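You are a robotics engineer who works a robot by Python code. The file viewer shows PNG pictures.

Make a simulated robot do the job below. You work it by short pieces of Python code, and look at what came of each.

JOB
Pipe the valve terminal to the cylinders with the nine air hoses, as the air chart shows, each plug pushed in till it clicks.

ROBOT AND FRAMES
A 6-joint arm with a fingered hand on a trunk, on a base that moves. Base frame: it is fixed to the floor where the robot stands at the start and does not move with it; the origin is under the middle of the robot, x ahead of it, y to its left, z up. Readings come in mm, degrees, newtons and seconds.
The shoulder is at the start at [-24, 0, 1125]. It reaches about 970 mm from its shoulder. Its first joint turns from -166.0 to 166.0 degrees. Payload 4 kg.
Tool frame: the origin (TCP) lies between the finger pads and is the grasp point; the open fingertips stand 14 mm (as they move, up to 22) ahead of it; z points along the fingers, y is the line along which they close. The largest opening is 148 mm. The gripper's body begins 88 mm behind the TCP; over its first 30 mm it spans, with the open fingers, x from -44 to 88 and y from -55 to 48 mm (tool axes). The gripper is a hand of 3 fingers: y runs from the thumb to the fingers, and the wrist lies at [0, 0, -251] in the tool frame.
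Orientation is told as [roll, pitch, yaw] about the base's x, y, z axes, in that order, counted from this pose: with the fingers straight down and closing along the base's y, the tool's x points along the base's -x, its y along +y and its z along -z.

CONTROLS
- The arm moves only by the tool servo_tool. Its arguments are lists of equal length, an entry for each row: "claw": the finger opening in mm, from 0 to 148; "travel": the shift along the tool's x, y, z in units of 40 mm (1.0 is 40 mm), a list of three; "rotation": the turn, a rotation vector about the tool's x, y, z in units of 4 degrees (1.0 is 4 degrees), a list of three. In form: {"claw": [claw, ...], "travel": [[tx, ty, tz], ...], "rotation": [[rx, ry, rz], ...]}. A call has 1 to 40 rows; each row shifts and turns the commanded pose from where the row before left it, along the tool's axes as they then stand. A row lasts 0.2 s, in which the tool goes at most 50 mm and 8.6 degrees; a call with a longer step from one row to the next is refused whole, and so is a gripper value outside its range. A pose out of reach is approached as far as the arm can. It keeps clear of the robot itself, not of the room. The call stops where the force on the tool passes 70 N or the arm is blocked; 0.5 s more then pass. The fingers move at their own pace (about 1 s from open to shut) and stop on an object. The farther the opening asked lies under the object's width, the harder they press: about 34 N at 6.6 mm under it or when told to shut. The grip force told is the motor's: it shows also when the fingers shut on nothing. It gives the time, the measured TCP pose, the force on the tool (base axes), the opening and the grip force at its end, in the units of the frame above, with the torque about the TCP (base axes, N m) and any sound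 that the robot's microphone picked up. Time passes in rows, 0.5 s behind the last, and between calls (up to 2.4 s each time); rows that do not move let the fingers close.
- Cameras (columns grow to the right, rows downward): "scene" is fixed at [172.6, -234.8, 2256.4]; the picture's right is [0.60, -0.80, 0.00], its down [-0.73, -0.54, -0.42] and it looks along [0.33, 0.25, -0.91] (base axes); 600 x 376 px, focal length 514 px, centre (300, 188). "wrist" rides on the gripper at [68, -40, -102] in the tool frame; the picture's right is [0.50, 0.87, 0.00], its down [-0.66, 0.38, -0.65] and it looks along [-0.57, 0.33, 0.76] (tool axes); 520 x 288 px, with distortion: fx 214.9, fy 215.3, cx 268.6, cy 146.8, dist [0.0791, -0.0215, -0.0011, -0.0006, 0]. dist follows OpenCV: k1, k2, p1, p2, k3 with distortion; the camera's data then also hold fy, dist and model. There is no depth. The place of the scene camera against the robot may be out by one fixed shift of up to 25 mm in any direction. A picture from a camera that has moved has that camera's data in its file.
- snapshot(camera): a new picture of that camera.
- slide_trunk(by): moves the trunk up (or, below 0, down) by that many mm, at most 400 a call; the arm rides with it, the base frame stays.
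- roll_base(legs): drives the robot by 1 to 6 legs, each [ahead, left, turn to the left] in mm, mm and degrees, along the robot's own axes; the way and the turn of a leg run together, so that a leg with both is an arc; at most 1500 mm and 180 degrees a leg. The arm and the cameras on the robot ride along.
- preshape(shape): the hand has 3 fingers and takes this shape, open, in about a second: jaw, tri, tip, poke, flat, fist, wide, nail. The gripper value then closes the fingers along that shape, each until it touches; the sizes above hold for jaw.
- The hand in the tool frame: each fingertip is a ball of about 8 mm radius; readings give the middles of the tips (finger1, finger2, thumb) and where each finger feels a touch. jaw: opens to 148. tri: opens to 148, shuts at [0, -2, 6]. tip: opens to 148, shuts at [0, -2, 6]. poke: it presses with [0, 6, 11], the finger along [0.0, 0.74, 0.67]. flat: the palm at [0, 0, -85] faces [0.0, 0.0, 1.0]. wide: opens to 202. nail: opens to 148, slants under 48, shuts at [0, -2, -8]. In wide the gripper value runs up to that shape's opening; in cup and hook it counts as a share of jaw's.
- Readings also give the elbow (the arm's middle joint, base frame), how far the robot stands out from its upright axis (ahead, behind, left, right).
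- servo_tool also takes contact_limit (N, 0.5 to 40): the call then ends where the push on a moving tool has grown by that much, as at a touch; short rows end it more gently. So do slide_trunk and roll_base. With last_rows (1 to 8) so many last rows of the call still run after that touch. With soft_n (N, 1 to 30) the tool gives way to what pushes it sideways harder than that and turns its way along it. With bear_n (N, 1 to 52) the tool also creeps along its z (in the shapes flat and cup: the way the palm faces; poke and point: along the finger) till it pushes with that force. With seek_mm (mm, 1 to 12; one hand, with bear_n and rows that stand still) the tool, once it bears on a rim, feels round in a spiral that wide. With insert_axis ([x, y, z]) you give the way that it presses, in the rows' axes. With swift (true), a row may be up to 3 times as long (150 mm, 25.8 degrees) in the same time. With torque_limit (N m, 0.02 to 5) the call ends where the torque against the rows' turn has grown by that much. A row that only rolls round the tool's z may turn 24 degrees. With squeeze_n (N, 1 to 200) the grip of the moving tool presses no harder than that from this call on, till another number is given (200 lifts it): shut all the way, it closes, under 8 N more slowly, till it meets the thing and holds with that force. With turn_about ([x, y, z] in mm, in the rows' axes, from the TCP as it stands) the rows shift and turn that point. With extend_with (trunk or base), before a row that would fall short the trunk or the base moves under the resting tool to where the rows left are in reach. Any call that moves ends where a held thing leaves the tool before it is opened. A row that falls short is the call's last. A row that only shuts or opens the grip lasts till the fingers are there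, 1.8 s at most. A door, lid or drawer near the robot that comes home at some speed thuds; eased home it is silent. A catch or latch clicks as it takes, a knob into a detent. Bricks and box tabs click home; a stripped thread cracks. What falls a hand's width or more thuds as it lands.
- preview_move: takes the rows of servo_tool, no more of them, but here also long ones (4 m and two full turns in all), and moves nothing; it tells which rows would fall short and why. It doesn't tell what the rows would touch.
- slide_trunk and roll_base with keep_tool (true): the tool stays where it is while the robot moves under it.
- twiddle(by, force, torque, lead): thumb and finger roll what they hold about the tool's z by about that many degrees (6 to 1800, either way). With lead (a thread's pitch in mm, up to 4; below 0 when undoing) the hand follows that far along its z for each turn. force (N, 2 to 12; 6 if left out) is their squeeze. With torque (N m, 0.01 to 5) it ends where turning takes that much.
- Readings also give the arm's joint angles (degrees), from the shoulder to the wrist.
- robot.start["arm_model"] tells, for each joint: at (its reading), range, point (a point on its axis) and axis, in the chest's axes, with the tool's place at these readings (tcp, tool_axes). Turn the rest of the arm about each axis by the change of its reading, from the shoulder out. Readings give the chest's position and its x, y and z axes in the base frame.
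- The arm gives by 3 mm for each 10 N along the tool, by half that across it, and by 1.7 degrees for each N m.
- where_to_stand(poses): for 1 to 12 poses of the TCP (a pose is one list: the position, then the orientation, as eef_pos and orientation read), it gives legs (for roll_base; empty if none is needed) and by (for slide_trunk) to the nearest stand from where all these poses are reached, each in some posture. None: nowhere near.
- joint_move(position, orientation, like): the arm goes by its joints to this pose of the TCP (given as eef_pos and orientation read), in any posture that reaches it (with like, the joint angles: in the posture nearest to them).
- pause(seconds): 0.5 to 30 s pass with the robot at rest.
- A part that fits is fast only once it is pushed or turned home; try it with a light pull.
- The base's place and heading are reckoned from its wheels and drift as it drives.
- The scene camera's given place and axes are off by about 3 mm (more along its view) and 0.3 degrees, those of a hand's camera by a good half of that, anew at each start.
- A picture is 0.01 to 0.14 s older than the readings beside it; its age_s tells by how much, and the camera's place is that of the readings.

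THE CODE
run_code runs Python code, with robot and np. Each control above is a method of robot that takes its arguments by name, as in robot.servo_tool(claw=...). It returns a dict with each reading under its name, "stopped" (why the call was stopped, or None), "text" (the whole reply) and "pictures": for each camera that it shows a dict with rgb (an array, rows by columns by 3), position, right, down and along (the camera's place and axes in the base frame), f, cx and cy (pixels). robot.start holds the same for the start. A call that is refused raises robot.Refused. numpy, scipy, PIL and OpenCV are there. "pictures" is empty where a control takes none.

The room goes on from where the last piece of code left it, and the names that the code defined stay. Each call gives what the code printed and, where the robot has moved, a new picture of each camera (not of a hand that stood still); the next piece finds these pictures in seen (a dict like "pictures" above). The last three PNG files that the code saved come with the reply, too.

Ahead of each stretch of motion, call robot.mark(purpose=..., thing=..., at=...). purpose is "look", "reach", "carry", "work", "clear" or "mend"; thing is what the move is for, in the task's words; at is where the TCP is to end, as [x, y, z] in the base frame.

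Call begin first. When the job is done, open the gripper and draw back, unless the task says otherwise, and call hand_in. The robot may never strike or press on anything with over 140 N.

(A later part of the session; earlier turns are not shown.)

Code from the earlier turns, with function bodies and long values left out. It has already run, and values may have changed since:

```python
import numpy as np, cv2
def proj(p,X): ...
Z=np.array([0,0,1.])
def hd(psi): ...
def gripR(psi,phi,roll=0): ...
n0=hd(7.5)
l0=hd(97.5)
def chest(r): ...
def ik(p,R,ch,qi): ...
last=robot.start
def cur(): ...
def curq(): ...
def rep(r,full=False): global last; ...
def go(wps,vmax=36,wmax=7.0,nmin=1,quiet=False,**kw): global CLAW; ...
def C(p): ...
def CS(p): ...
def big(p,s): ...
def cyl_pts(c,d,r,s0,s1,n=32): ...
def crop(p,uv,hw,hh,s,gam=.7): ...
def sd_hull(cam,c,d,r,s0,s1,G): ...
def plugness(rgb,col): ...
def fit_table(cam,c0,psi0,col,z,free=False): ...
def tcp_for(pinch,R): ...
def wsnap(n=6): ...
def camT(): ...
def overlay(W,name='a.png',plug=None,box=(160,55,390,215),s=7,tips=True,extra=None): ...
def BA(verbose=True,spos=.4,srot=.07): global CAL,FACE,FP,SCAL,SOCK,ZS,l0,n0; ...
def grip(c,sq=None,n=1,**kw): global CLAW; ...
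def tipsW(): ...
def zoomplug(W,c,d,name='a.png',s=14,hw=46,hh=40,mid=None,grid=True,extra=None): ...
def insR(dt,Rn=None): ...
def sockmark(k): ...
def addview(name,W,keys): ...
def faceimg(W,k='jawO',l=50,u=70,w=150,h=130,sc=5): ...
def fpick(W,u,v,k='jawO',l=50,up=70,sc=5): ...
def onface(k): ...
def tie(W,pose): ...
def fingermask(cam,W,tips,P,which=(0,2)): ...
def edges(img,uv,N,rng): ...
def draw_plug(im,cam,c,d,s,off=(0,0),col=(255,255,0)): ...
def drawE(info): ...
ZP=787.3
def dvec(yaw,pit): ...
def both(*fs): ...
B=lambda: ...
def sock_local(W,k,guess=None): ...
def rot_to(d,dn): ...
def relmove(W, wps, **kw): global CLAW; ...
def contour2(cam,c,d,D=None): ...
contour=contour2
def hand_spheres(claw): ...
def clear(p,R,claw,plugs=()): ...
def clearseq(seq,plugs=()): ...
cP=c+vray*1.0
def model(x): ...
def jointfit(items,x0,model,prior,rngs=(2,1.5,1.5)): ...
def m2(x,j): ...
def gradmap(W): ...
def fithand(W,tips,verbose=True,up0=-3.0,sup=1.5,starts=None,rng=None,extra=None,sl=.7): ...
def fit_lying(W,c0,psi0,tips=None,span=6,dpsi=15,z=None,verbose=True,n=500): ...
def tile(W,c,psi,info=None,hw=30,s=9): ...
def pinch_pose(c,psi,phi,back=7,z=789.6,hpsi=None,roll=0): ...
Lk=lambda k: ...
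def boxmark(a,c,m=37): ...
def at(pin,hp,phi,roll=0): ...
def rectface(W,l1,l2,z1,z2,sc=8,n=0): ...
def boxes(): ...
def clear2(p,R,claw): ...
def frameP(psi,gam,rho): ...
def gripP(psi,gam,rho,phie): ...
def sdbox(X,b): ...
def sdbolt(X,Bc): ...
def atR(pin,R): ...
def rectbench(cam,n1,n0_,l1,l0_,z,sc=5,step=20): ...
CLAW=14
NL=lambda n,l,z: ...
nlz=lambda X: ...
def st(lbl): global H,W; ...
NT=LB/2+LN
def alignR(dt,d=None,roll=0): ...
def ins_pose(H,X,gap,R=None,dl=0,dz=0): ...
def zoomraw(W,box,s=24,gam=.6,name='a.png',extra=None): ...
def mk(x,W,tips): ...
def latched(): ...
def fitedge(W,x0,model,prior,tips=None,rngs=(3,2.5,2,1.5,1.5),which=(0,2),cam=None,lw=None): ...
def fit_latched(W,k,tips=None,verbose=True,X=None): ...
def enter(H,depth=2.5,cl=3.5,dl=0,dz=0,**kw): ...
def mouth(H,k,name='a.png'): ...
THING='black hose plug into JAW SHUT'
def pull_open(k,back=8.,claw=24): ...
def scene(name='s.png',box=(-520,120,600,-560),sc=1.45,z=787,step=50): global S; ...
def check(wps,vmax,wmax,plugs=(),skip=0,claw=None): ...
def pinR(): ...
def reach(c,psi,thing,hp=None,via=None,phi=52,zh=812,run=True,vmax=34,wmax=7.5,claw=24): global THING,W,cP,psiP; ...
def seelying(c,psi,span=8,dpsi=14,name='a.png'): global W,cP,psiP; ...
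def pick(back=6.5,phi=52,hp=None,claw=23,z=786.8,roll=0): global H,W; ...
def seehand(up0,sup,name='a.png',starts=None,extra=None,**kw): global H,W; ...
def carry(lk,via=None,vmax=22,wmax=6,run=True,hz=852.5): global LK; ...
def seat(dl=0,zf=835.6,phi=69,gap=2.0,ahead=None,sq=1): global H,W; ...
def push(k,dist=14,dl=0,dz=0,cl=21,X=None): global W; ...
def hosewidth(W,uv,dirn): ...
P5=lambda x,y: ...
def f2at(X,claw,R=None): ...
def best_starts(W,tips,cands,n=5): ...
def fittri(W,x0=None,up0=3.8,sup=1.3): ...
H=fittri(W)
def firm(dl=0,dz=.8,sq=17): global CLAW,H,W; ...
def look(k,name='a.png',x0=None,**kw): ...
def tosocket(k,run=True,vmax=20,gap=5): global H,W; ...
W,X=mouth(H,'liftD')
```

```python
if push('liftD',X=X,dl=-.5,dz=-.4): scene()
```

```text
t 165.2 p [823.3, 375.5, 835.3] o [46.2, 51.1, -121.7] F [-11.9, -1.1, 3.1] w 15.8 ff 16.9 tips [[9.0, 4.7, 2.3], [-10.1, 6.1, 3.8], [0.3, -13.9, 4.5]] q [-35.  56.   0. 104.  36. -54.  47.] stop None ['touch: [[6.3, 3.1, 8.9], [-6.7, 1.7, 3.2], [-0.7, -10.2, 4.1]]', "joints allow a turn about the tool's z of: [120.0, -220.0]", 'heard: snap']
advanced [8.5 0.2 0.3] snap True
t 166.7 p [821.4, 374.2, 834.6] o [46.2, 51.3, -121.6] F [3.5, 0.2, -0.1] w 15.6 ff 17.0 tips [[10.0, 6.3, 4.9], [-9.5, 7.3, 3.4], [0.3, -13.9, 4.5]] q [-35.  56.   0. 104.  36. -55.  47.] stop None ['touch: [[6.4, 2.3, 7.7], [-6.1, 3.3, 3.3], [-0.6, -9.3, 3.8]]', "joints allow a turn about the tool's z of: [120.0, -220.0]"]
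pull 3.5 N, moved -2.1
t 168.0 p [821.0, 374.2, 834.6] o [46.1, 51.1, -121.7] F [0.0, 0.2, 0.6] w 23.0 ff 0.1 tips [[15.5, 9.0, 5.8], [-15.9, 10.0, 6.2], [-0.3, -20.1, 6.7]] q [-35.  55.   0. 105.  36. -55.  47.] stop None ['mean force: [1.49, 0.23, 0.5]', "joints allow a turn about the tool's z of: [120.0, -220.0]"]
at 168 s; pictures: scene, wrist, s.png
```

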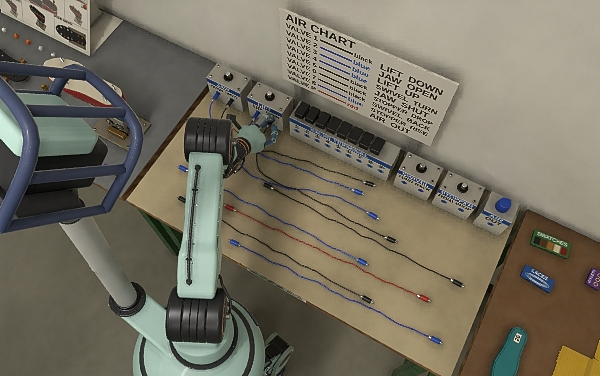

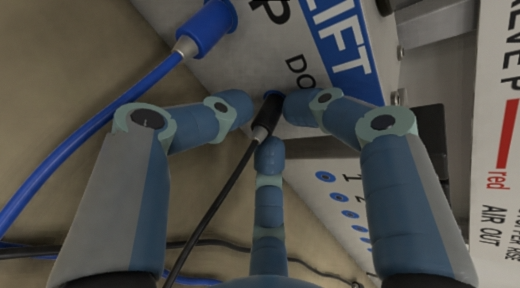

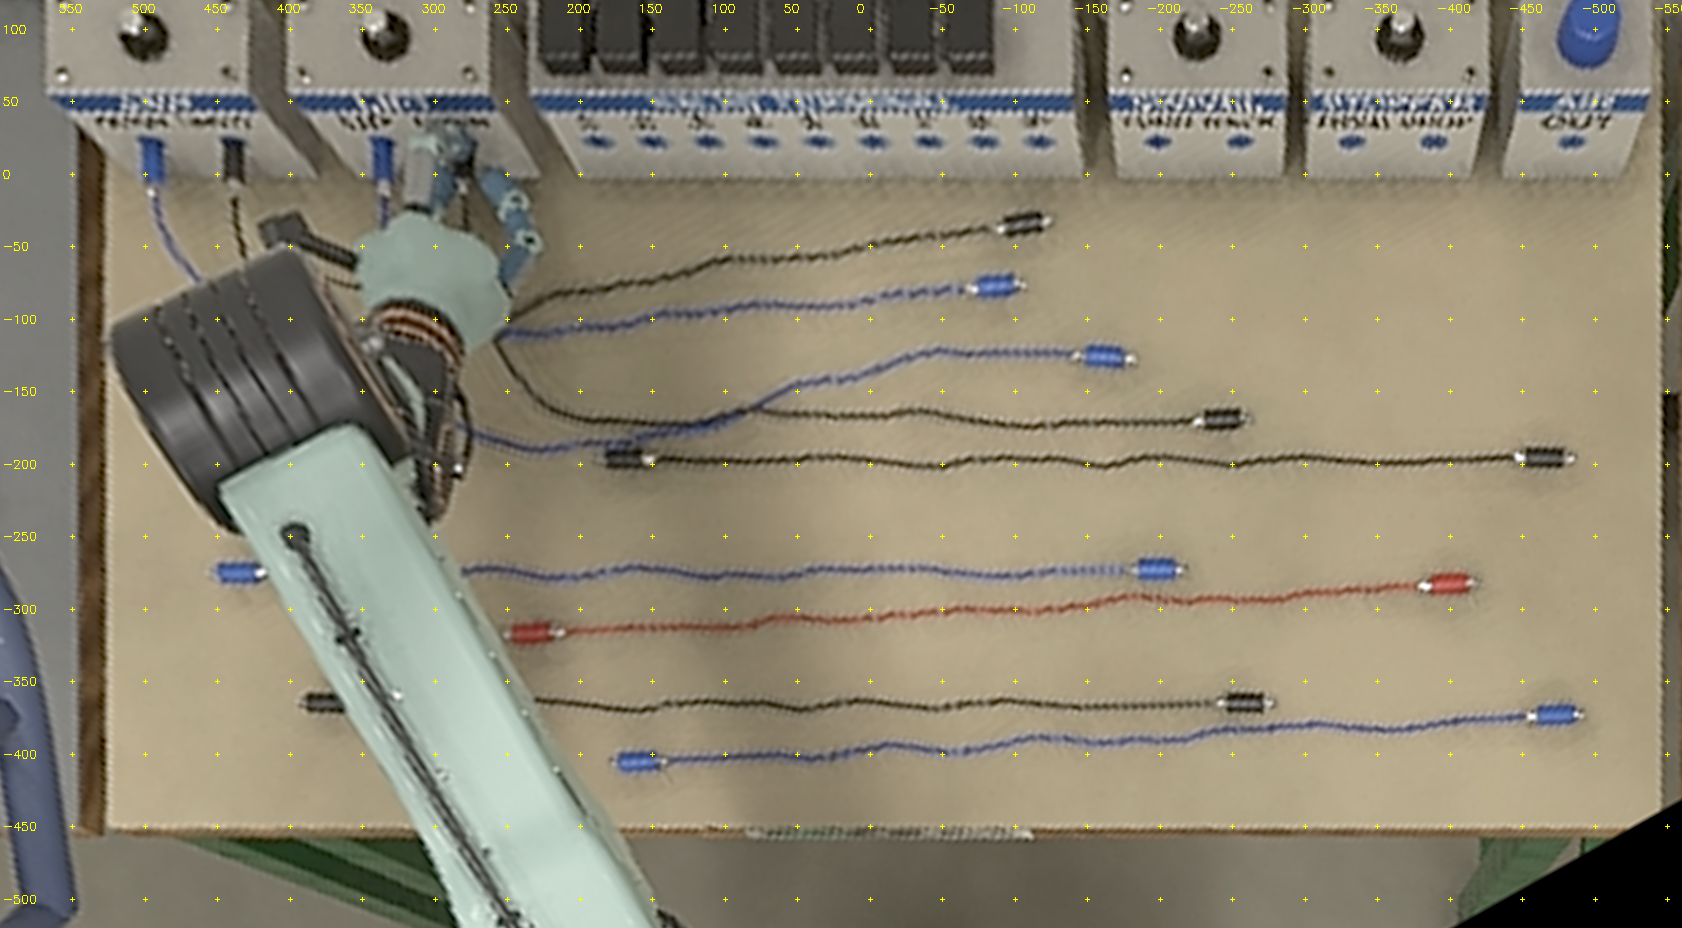

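```python
c=NL(-77,-88,ZP)
for hp in (-78,-72,-68,-64,-60):
    for phi in (48,52,55):
        P,Rg=pinch_pose(c,-78,phi,back=7.5,z=788.6,hpsi=hp); print(hp,phi,clear(P,Rg,23)['box'],ik(P,Rg,chest(last),curq())[0].round())
print([ (k,round(Lk(k),1)) for k in SOCK])
```

```text
-78 48 (np.float64(-2.0), 'cam') [-13.  58.  83. 114. -57.  22.]
-78 52 (np.float64(-3.9), 'cam') [-14.  60.  82. 112. -60.  25.]
-78 55 (np.float64(-5.4), 'cam') [-15.  62.  81. 110. -63.  26.]
-72 48 (np.float64(3.2), 'cam') [-13.  57.  88. 107. -53.  24.]
-72 52 (np.float64(2.3), 'cam') [-14.  58.  87. 105. -56.  27.]
-72 55 (np.float64(2.0), 'cam') [-15.  60.  87. 103. -59.  29.]
-68 48 (np.float64(7.1), 'cam') [-13.  56.  91. 103. -50.  26.]
-68 52 (np.float64(7.1), 'cam') [-14.  57.  91. 100. -54.  29.]
-68 55 (np.float64(7.5), 'cam') [-15.  59.  90.  98. -57.  31.]
-64 48 (np.float64(11.5), 'cam') [-12.  54.  94.  98. -48.  28.]
-64 52 (np.float64(12.3), 'cam') [-14.  56.  94.  95. -52.  31.]
-64 55 (np.float64(13.2), 'cam') [-14.  57.  93.  93. -55.  33.]
-60 48 (np.float64(16.3), 'cam') [-12.  54.  97.  92. -46.  30.]
-60 52 (np.float64(17.8), 'cam') [-13.  55.  97.  89. -50.  34.]
-60 55 (np.float64(19.3), 'cam') [-14.  56.  97.  88. -54.  36.]
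[('jawO', np.float64(474.0)), ('jawS', np.float64(418.9)), ('liftU', np.float64(319.0)), ('liftD', np.float64(264.3)), ('v1', np.float64(174.6)), ('v2', np.float64(137.6)), ('v3', np.float64(100.7)), ('v4', np.float64(63.8)), ('v5', np.float64(26.9)), ('v6', np.float64(-10.0)), ('v7', np.float64(-46.9)), ('v8', np.float64(-83.8)), ('vP', np.float64(-120.8)), ('swT', np.float64(-199.9)), ('swB', np.float64(-254.7)), ('stR', np.float64(-329.7)), ('stD', np.float64(-384.6)), ('out', np.float64(-477.0))]
at 168 s; pictures: none, as the robot has not moved
```

```python
def reach(c,psi,thing,hp=None,via=None,phi=52,zh=812,run=True,vmax=34,wmax=7.5,claw=24,side=5):
    global W,cP,psiP,THING
    hp=psi if hp is None else hp; THING=thing
    pin,R=pinR(); tgt=c-hd(psi)*9+hd(psi+90)*side; tgt[2]=zh
    a=pin-n0*12+Z*24; mid=a+(tgt-a)*.65; mid[2]=858
    if nlz(mid)[0]>-80 and abs(hp)>40: mid=mid+n0*(-80-nlz(mid)[0])
    wps=[atR(a,R)+(claw,)]+(via if via is not None else [atR(mid,gripR(7.47+(hp-7.47)*.68,phi+4))+(claw,)])+[atR(tgt,gripR(hp,phi))+(claw,)]
    ok=check(wps,vmax,wmax,latched(),skip=1)
    if not(ok and run): return ok
    robot.mark(purpose='reach',thing=thing,at=[float(x) for x in wps[-1][0]])
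    go(wps,vmax=vmax,wmax=wmax)
    seelying(c,psi); return True
reach(c,-78,'blue hose plug for VALVE 2',hp=-66,side=1)
```

```text
path rows 14 ikerr 0.0 j5max -53 dq 9 q end [-14.  54.  94.  99. -54.  28.] box (12.8, 'cam', 12) table (20.1, 'th0', 12) plugs (9.7, 'th0', 0) OK
t 171.3 p [814.0, 28.0, 818.9] o [32.1, 42.9, 157.1] F [-0.6, 0.0, -0.6] w 24.5 ff 0.1 tips [[16.7, 9.3, 5.5], [-17.2, 10.4, 6.1], [-0.3, -20.1, 6.7]] q [-14.  54.   0.  93.  99. -53.  28.] stop None ["joints allow a turn about the tool's z of: [140.0, -200.0]"]
  err [ 0.6  0.8 -1.9] [ 0.4 -0.   0.3] rows 14
lying [813.7  19.7 -79. ] sd [0.1 0.1 0.5] score 43.7 from face 76.9
nlz [-76.9 -86.2 787.3] diff to guess [0.1 1.8 0. ] -1.0
at 171 s; pictures: scene, wrist, a.png
```

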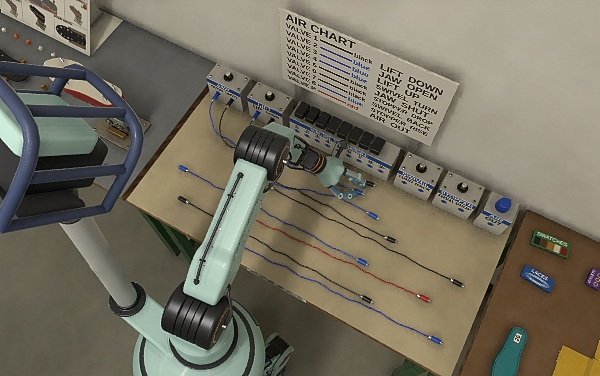

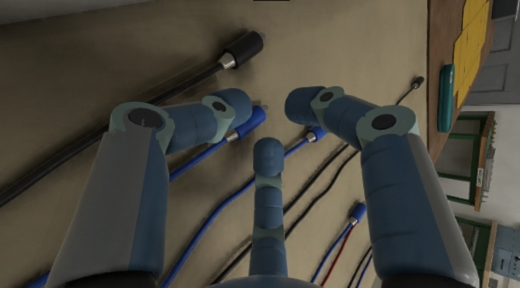

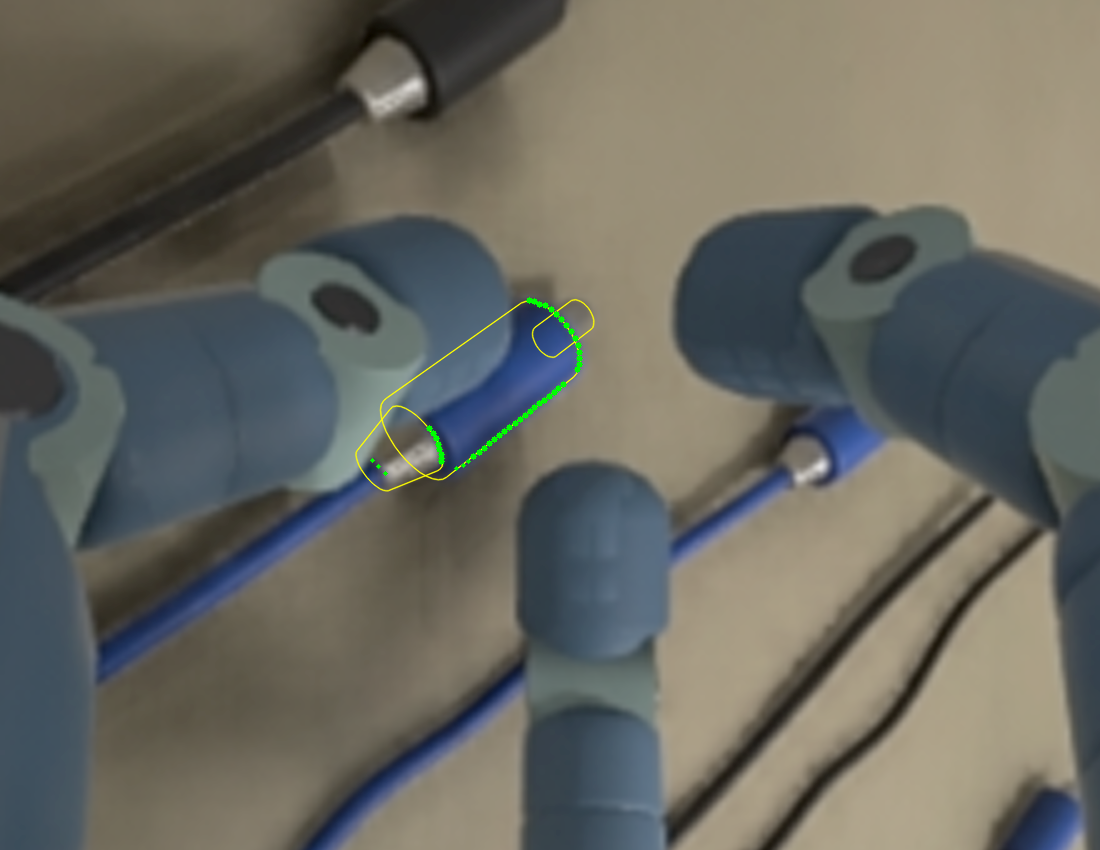

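```python
c1R,psi1R,_=fit_lying(W,NL(-34,-104,ZP),-76,last['fingertips'],span=6,dpsi=12); print(nlz(c1R))
pick(back=7,hp=-70,z=786.4)
```

```text
lying [858.9   6.5 -73.8] sd [0.  0.1 0.3] score 56.1 from face 33.8
[ -33.8 -105.2  787.3]
{'table': (np.float64(-1.4), 'th0'), 'box': (np.float64(4.3), 'cam'), 'p0': (np.float64(324.3), 'wrist'), 'p1': (np.float64(274.5), 'wrist'), 'p2': (np.float64(188.8), 'wrist'), 'p3': (np.float64(147.8), 'wrist')}
t 172.8 p [815.1, 27.3, 799.6] o [32.6, 43.3, 153.2] F [1.4, 0.8, 5.0] w 22.7 ff 0.0 tips [[16.7, 9.3, 5.5], [-16.0, 10.1, 6.9], [0.8, -18.2, 4.9]] q [-14.  58.   0.  88. 103. -56.  28.] stop None ['touch: [-, -, [-5.6, -19.1, 15.0]]', "joints allow a turn about the tool's z of: [140.0, -200.0]"]
t 173.7 p [814.1, 27.5, 797.8] o [32.8, 43.1, 153.1] F [0.0, -0.4, 1.8] w 16.3 ff 3.1 tips [[10.7, 6.3, 4.1], [-12.8, 8.5, 5.6], [-0.3, -15.0, 4.8]] q [-14.  58.   0.  88. 103. -56.  28.] stop None ['mean force: [0.53, 0.54, 2.23]', 'touch: [-, [-10.3, 3.0, 7.2], [-4.4, -11.6, 9.0]]', "joints allow a turn about the tool's z of: [140.0, -200.0]"]
hand fit [ahead,left,up,yaw,pitch] [ 6.8 -0.2 -1.6 -3.1  2.1] sd [0.5 0.6 0.8 0.8 0.9] score 27.8
  plug [-75.6 -86.1 787.2] yaw,pitch [-80.7  -0.7] nose [ -72.1 -107.1  787. ] pair  [-88.9 -81.7 789. ] [-63.2 -74.9 788.7]
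crop off (219, 76) scale 7
at 174 s; pictures: scene, wrist, a.png
```

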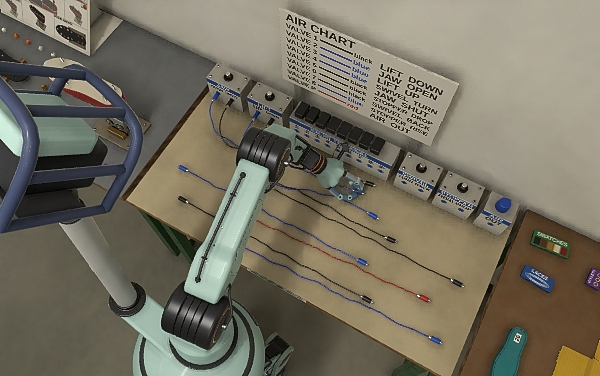

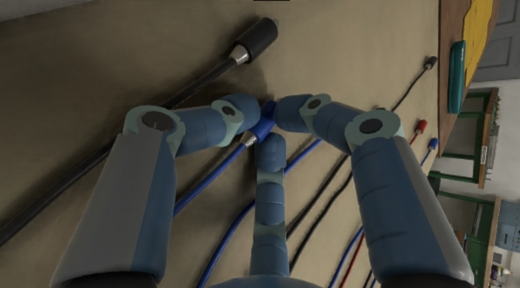

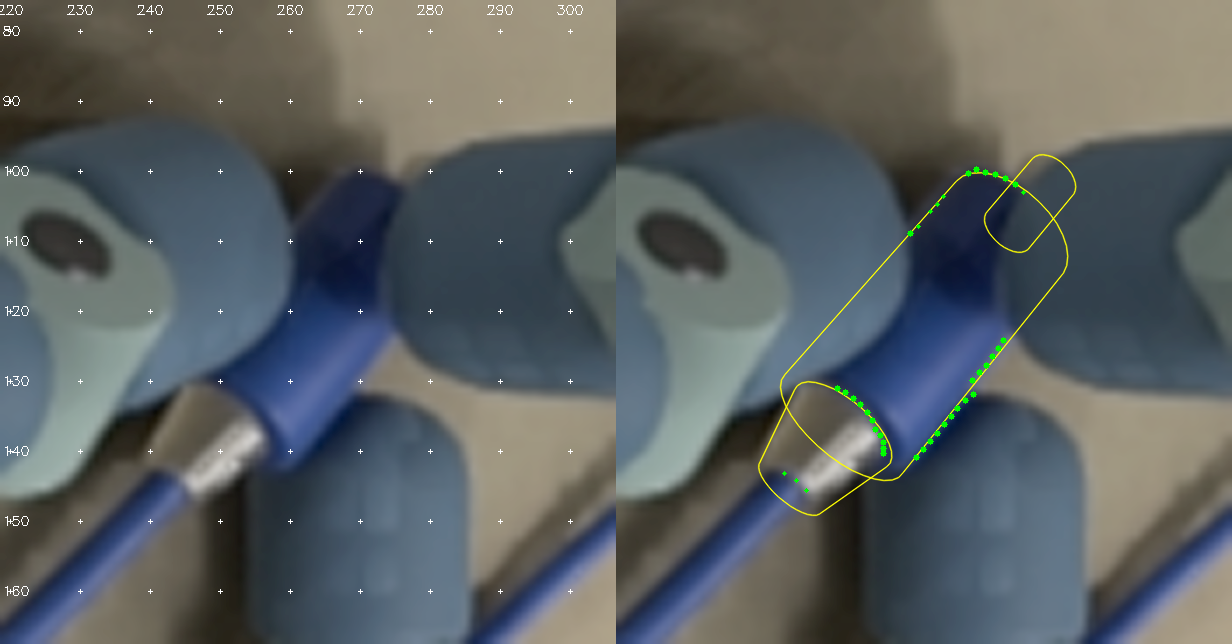

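```python
carry('liftD',via=[atR(NL(-66,-58,814),gripR(-42,53)),atR(NL(-54,25,818),gripR(-2,55)),atR(NL(-50,125,834),gripR(10,58)),atR(NL(-44,200,854),gripR(9,61))],vmax=22)
scene()
```

```text
path rows 25 ikerr 0.0 j5max -47 dq 9 q end [-35.  49. 110.  33. -52.  47.] box (6.7, 'cam', 0) table (10.5, 'th0', 0) plugs (11.0, 'th0', 23) OK
t 179.1 p [806.7, 373.4, 861.4] o [42.8, 50.0, -121.4] F [-0.5, -0.3, -0.2] w 16.7 ff 3.4 tips [[10.7, 6.3, 4.1], [-12.5, 9.0, 4.7], [-0.3, -15.0, 4.8]] q [-35.  50.   0. 110.  32. -52.  48.] stop None ['touch: [-, [-11.0, 2.7, 5.8], [-3.7, -10.0, 5.9]]', "joints allow a turn about the tool's z of: [120.0, -220.0]"]
  err [-1.   0.9  0.2] [0.3 0.2 0.1] rows 25
hand fit [ahead,left,up,yaw,pitch] [ 6.5  0.9 -2.5 -0.6  2.5] sd [0.6 0.7 1.  1.2 1.1] score 24.5
  plug [-30.6 264.8 851.5] yaw,pitch [-0.1  9.4] nose [ -9.5 264.7 855. ] pair  [-36.5 251.3 853.5] [-37.4 278.2 852.4]
crop off (217, 75) scale 7
at 179 s; pictures: scene, wrist, a.png, s.png
```

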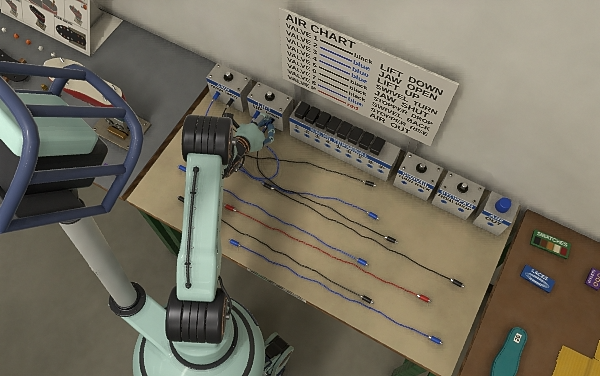

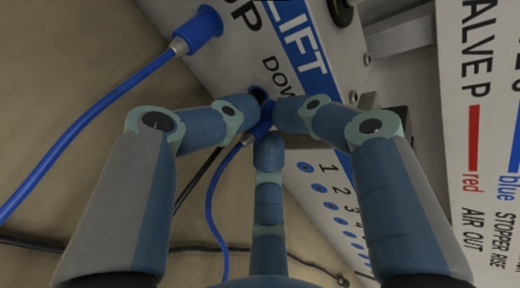

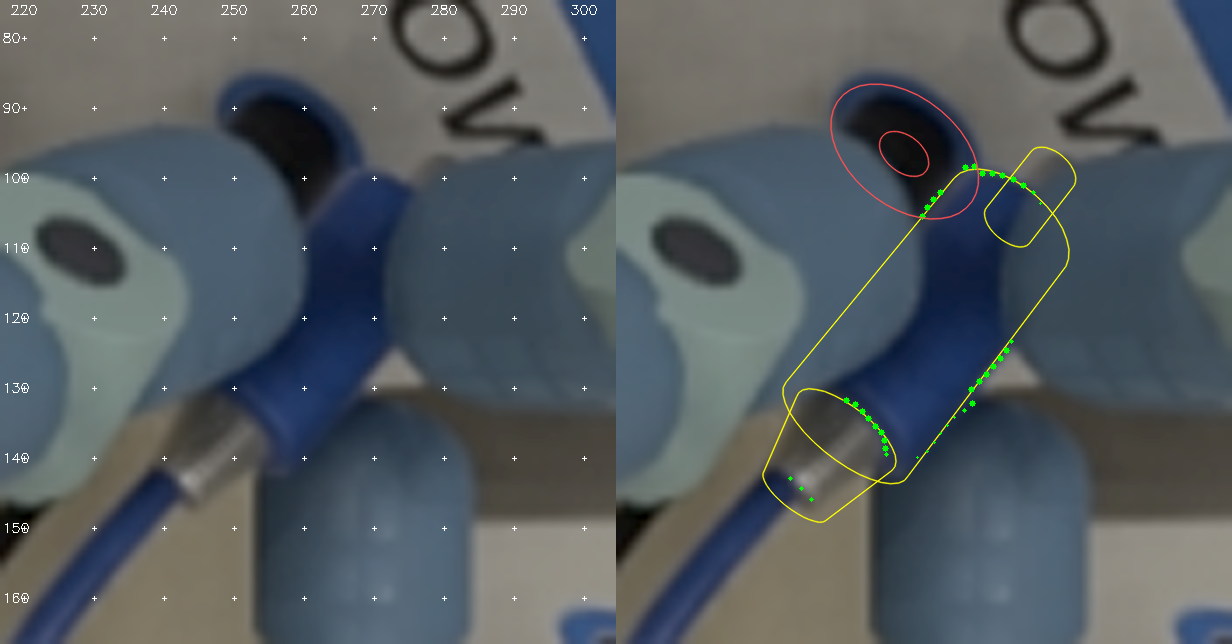

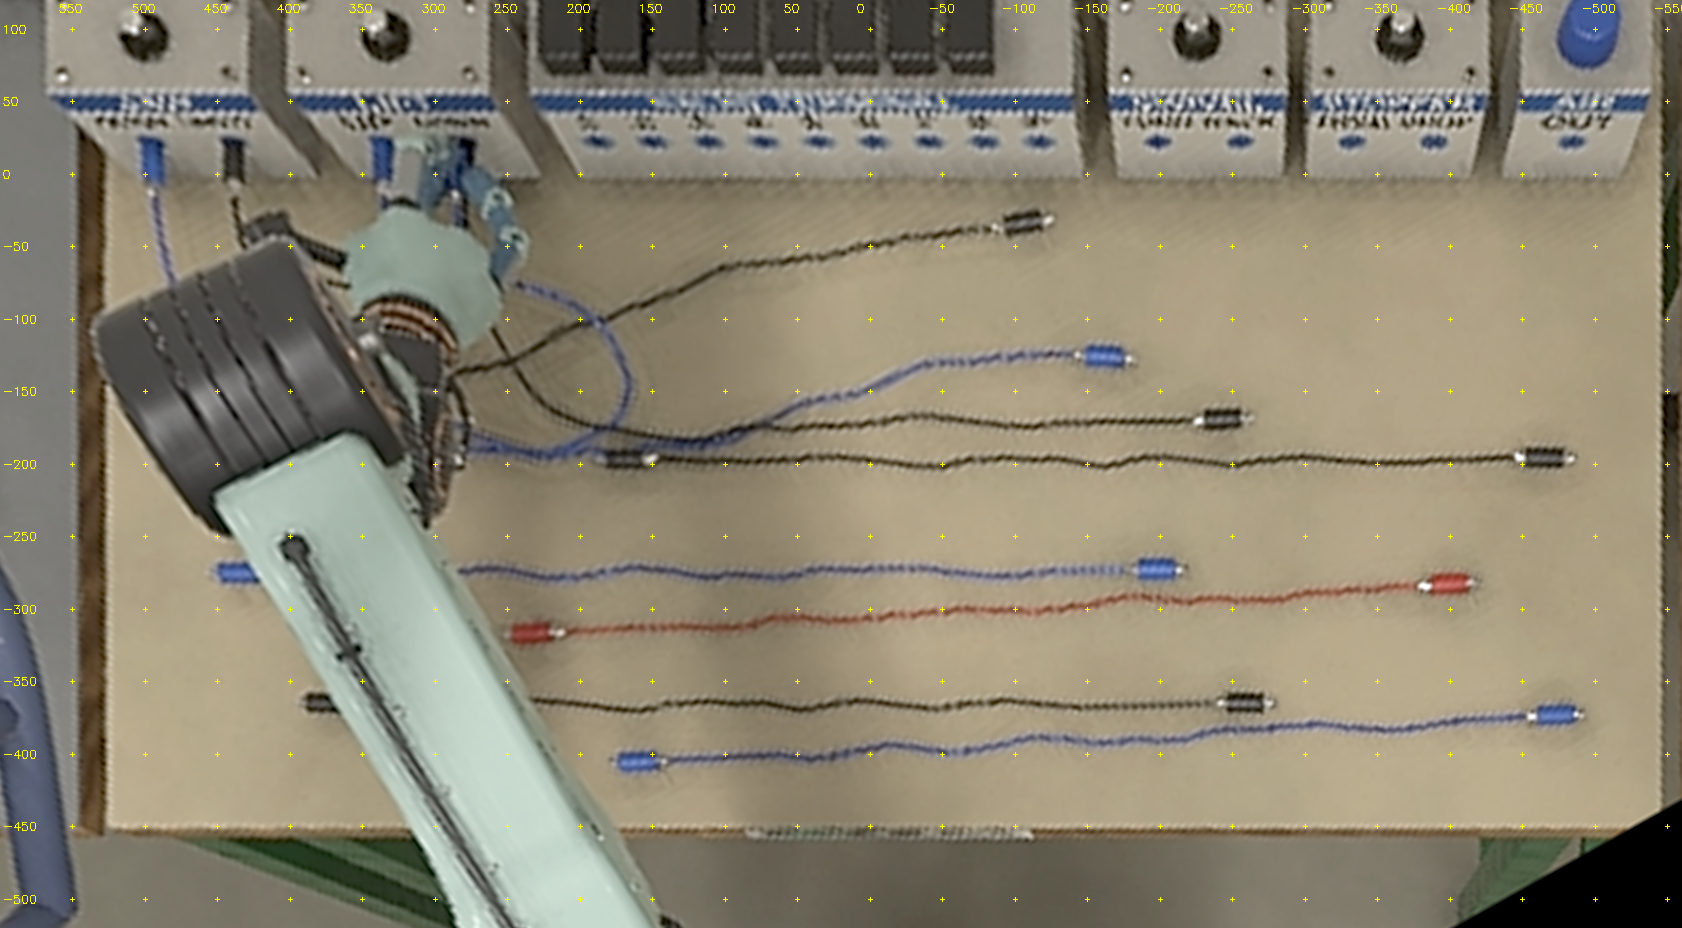

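```python
def seat(dl=0,zf=835.3,phi=70,gap=2.0,ahead=None,sq=1):
    global W,H
    ah=H['x'][0] if ahead is None else ahead; n=-(ah+NT+gap); l=Lk(LK)+dl; hy=7.47-.4*H['x'][3]
    wps=[atR(NL(n-.5,l,848),gripR(hy,62)),atR(NL(n,l,842),gripR(hy,64)),atR(NL(n,l,zf),gripR(hy,phi))]
    robot.mark(purpose='work',thing=THING+': seat it between the three fingertips',at=[float(x) for x in wps[-1][0]])
    relmove(W,wps,vmax=4,wmax=3.5,squeeze_n=sq)
    x=H['x']; seehand(4,2.5,starts=[np.array([x[0],0,a,x[3]*.7,b]) for a,b in [(0,5),(3,0),(3,-8),(5.5,-4),(5.5,-12),(3,5)]],extra=sockmark(LK),sl=.4)
    pz=nlz(tipsW())[1:,2].mean(); print('pair height',round(pz,1)); return pz
pz=seat(dl=.6,ahead=7)
if H['x'][2]>3 and pz<837.2: firm()
```

```text
t 180.9 p [812.2, 372.9, 843.5] o [54.3, 54.4, -112.6] F [0.5, -0.6, 0.7] w 15.2 ff 0.9 tips [[12.6, 7.9, 6.7], [-14.1, 7.9, 6.2], [-0.4, -15.1, 5.8]] q [-35.  57.   0. 108.  30. -64.  51.] stop None ['touch: [[8.1, 4.4, 10.0], [-8.6, 2.3, 3.6], -]', "joints allow a turn about the tool's z of: [120.0, -220.0]"]
hand fit [ahead,left,up,yaw,pitch] [ 4.7  1.9  8.4 10.2 -8.5] sd [1.  0.9 0.9 1.  0.8] score 25.1
  plug [-26.4 266.  843.1] yaw,pitch [10.4  6.4] nose [ -5.6 269.8 845.5] pair  [-29.4 250.2 833.7] [-29.7 277.  834.1]
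crop off (225, 73) scale 7
pair height 833.9
t 181.8 p [812.6, 372.4, 845.1] o [54.3, 54.4, -112.6] F [0.5, 0.0, 0.2] w 15.7 ff 11.8 tips [[10.4, 5.7, 4.4], [-10.9, 7.1, 4.0], [0.2, -13.2, 4.6]] q [-35.  56.   0. 108.  30. -64.  51.] stop None ['touch: [[6.4, 3.2, 5.6], [-6.5, 3.8, 3.2], [-0.1, -6.9, 3.6]]', "joints allow a turn about the tool's z of: [120.0, -220.0]"]
hand fit [ahead,left,up,yaw,pitch] [  5.9  -0.1   4.6  12.7 -16.9] sd [0.6 0.5 0.4 0.5 0.6] score 27.4
crop off (224, 73) scale 7
at 182 s; pictures: scene, wrist, a.png, b.png
```

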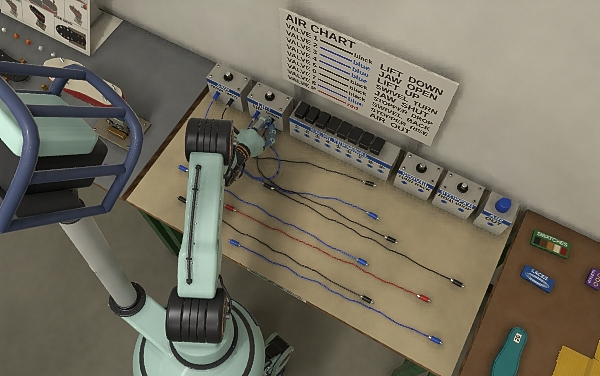

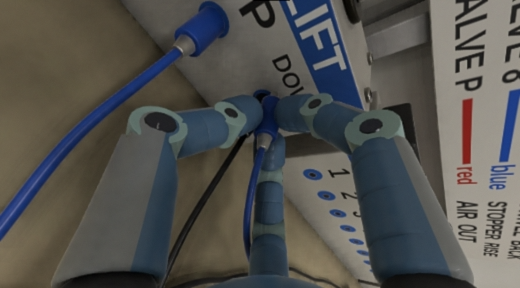

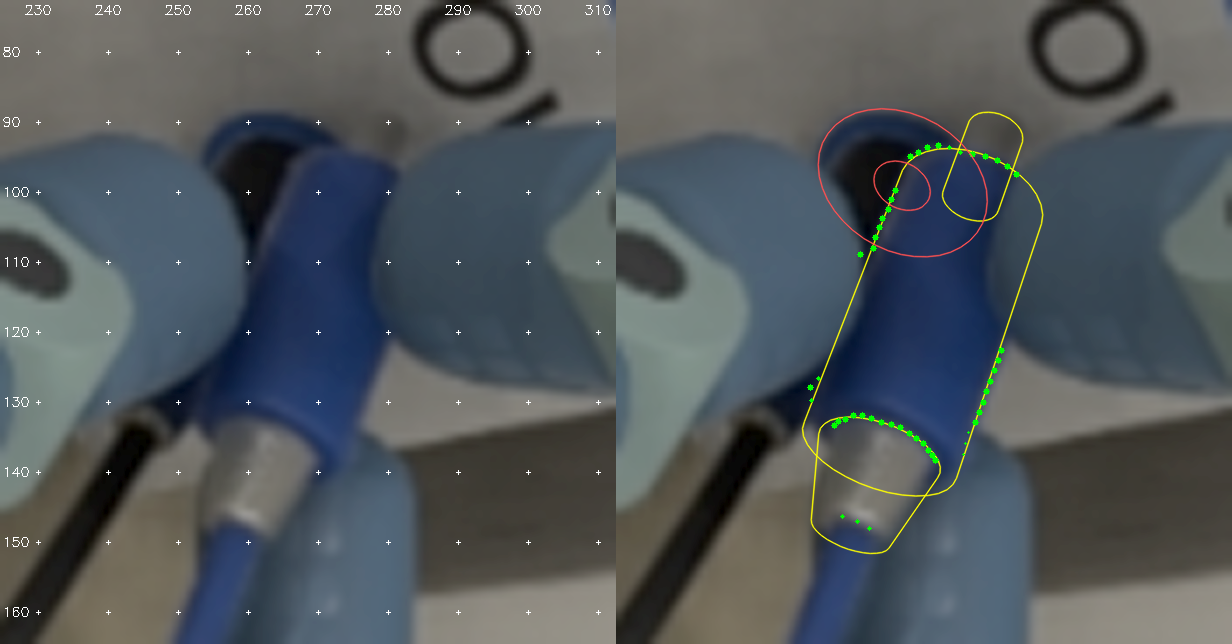

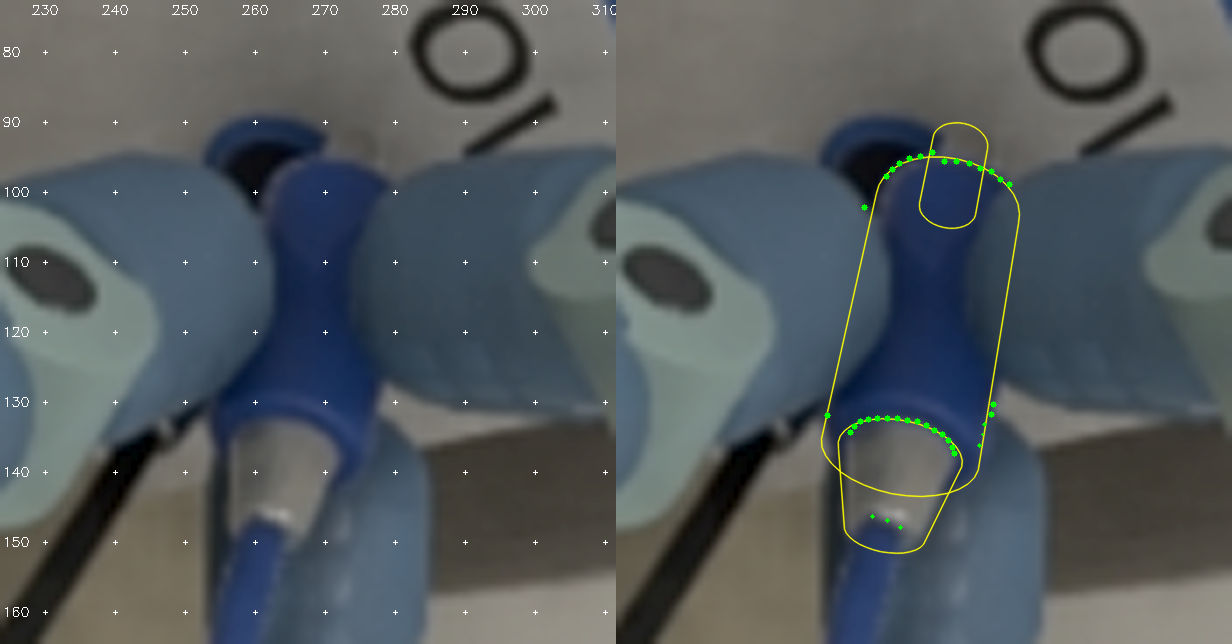

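```python
tosocket('v2')
```

```text
path rows 10 ikerr 0.0 j5max -64 dq 3 q end [-26.  58. 112.  32. -71.  55.] box (16.2, 'f10', 7) table (30.5, 'th3', 8) plugs (4.7, 'th1', 0) OK
t 184.2 p [826.3, 245.9, 832.5] o [57.9, 55.6, -122.3] F [-0.1, 0.9, -0.1] w 15.6 ff 12.1 tips [[10.4, 5.7, 4.4], [-10.9, 7.1, 4.0], [0.2, -13.2, 4.6]] q [-26.  58.   0. 112.  32. -71.  55.] stop None ['touch: [[6.0, 3.9, 5.8], [-6.7, 3.0, 3.4], [-0.3, -8.7, 3.7]]', "joints allow a turn about the tool's z of: [110.0, -220.0]"]
  err [-0.3 -1.9 -0. ] [-0.1 -0.2 -0.2] rows 10
hand fit [ahead,left,up,yaw,pitch] [  5.8  -0.3   4.8  10.  -16.8] sd [0.6 0.5 0.4 0.5 0.5] score 31.0
crop off (232, 68) scale 9
socket local off [ 0.2  0.9 -1. ] 43 | nose - socket [-6.6 -4.1  1.6] yaw,pitch [-2.8  0.5]
at 184 s; pictures: scene, wrist, a.png
```

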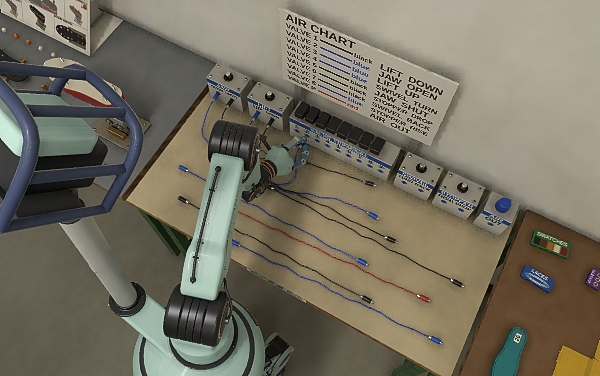

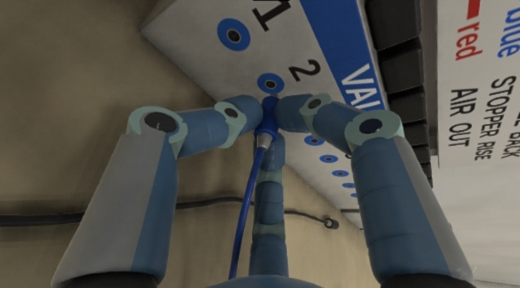

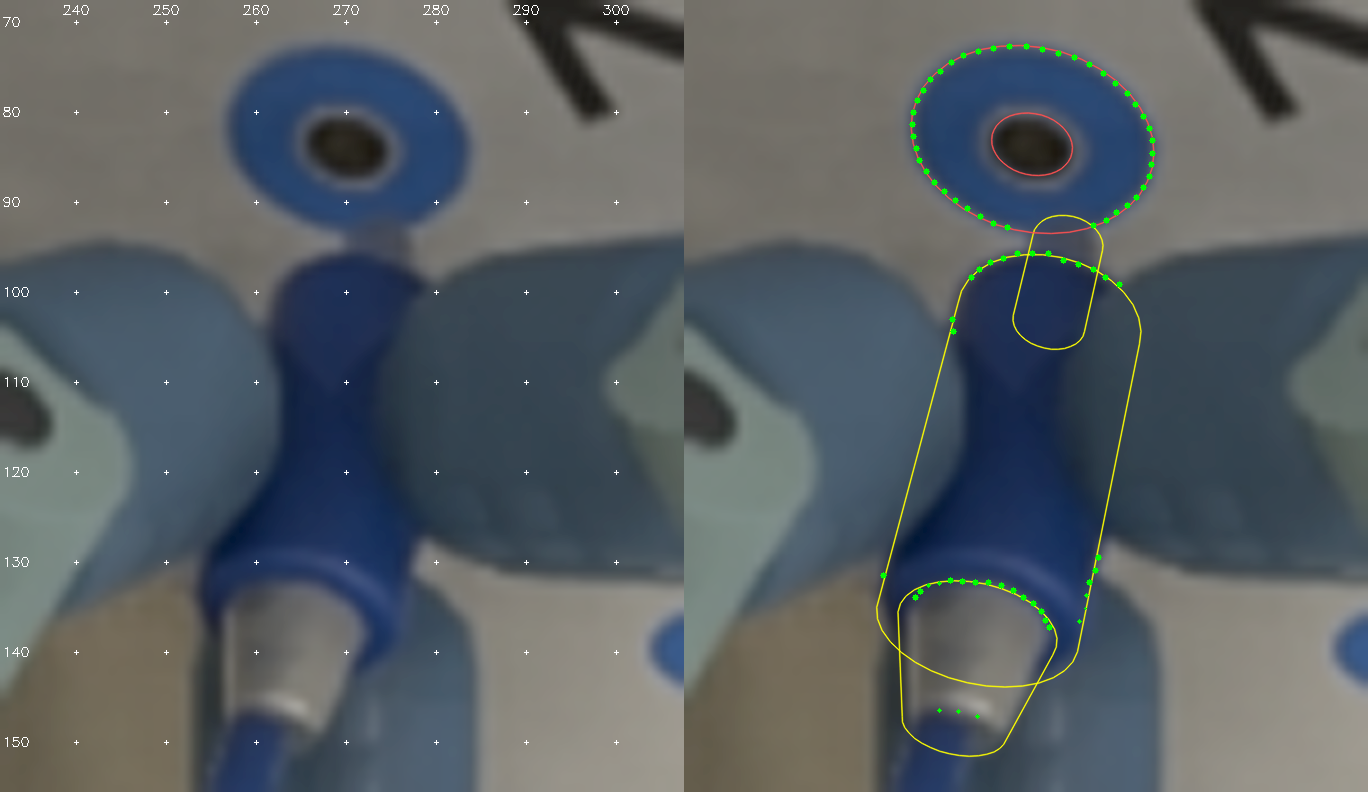

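```python
enter(H); W,X=mouth(H,'v2')
```

```text
t 186.3 p [832.7, 250.3, 832.3] o [57.1, 55.4, -120.4] F [0.5, -0.7, 1.2] w 15.3 ff 16.3 tips [[10.4, 5.7, 4.4], [-10.1, 6.1, 4.3], [-0.5, -13.5, 5.0]] q [-25.  58.   0. 111.  28. -70.  55.] stop stopped in row 6: the force on the tool changed by as much as was asked; the commanded pose now lies on the row's line, as far along as the tool got ['touch: [[6.0, 2.9, 5.5], [-6.9, 3.1, 3.0], [0.0, -7.7, 3.3]]', "joints allow a turn about the tool's z of: [110.0, -220.0]", "stopped in row 6: the force on the tool changed by as much as was asked; the commanded pose now lies on the row's line, as far along as the tool got"]
nose-socket (grip assumed unchanged) [ 0.9  1.7 -0.2] 26
at 186 s; pictures: scene, wrist, a.png
```

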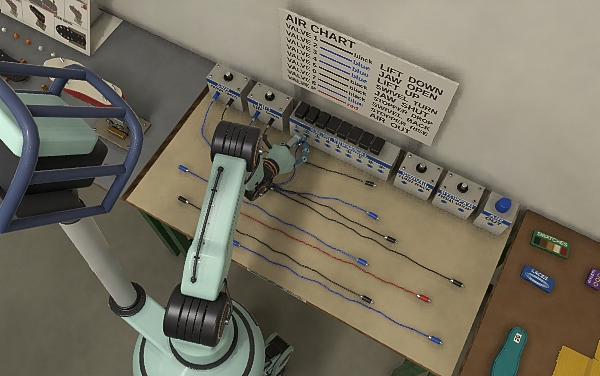

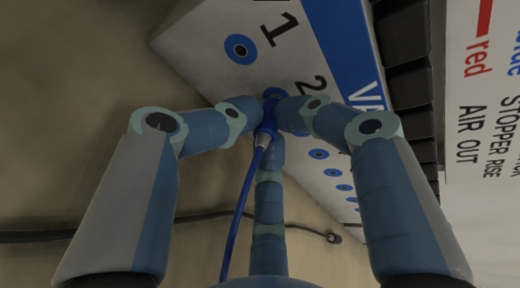

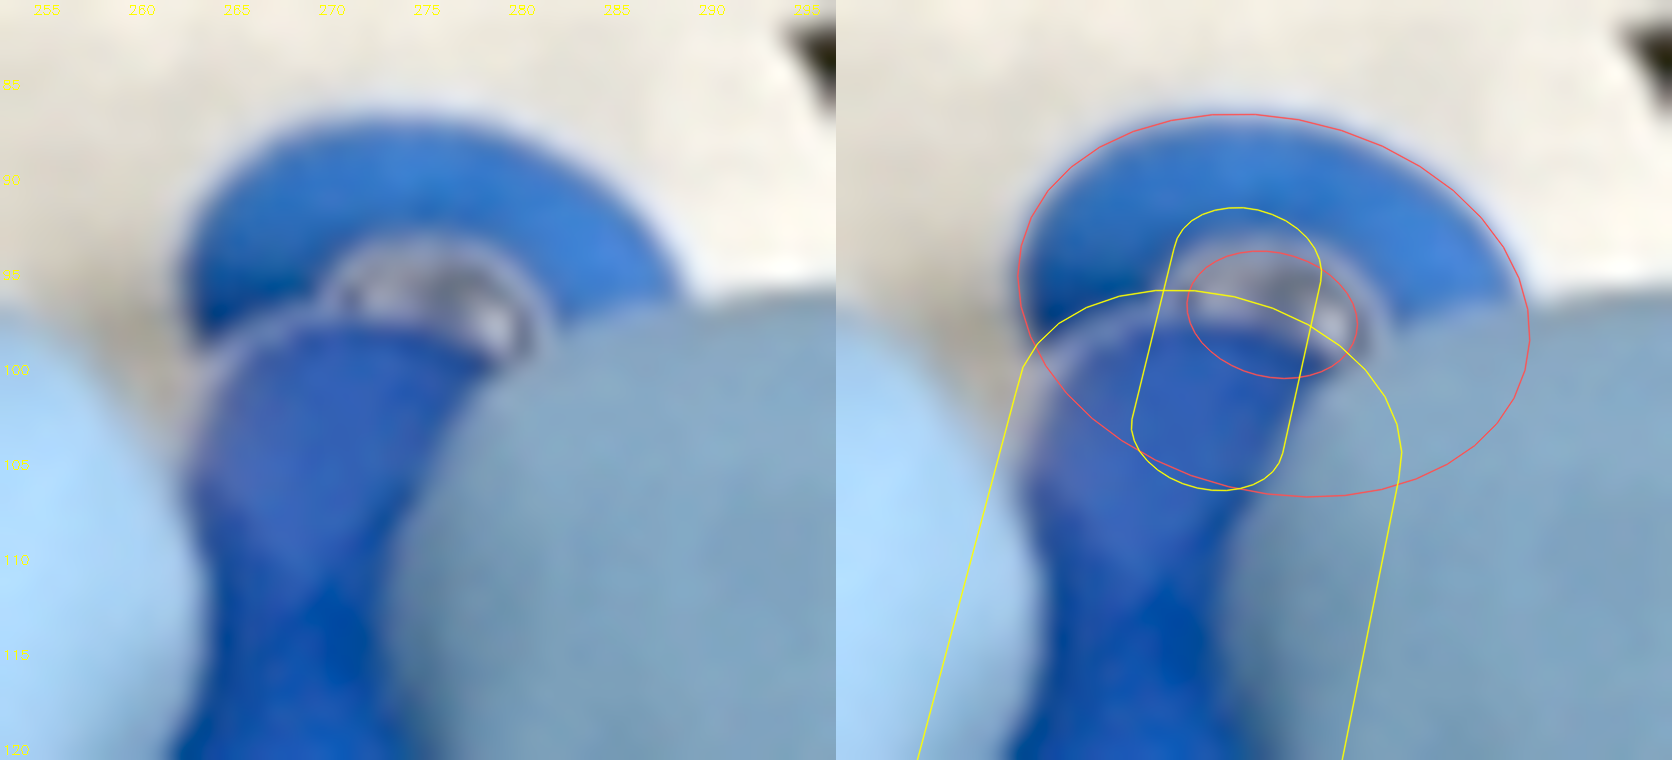

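```python
if push('v2',X=X,dl=-1.0): scene()
```

```text
t 188.1 p [841.8, 250.9, 831.7] o [57.1, 55.4, -120.4] F [-13.1, -3.0, 2.1] w 15.8 ff 16.5 tips [[10.4, 5.7, 4.4], [-11.0, 6.2, 3.3], [-0.3, -11.4, 3.2]] q [-24.  58.   0. 110.  28. -68.  54.] stop None ['touch: [[6.1, 2.8, 6.0], [-7.2, 3.0, 2.6], [0.4, -6.6, 3.9]]', "joints allow a turn about the tool's z of: [110.0, -220.0]", 'heard: snap']
advanced [ 9.1 -0.6 -0.6] snap True
t 189.2 p [839.4, 251.6, 830.5] o [57.1, 55.4, -120.3] F [5.7, 0.2, 1.9] w 15.4 ff 16.9 tips [[10.4, 5.7, 4.4], [-10.4, 6.9, 3.7], [0.1, -12.6, 4.3]] q [-25.  58.   0. 110.  28. -69.  55.] stop None ['touch: [[6.3, 3.5, 5.6], [-5.8, 5.1, 3.7], [-0.2, -6.8, 4.2]]', "joints allow a turn about the tool's z of: [110.0, -220.0]"]
pull 5.7 N, moved -2.3
t 190.9 p [839.3, 251.5, 830.5] o [57.1, 55.4, -120.3] F [0.1, 0.2, 0.4] w 23.7 ff 0.2 tips [[16.2, 9.1, 4.3], [-16.6, 9.5, 5.8], [0.2, -19.2, 6.2]] q [-24.  58.   0. 110.  28. -69.  55.] stop None ['mean force: [0.36, -0.19, 0.38]', "joints allow a turn about the tool's z of: [110.0, -220.0]"]
at 191 s; pictures: scene, wrist, s.png
```

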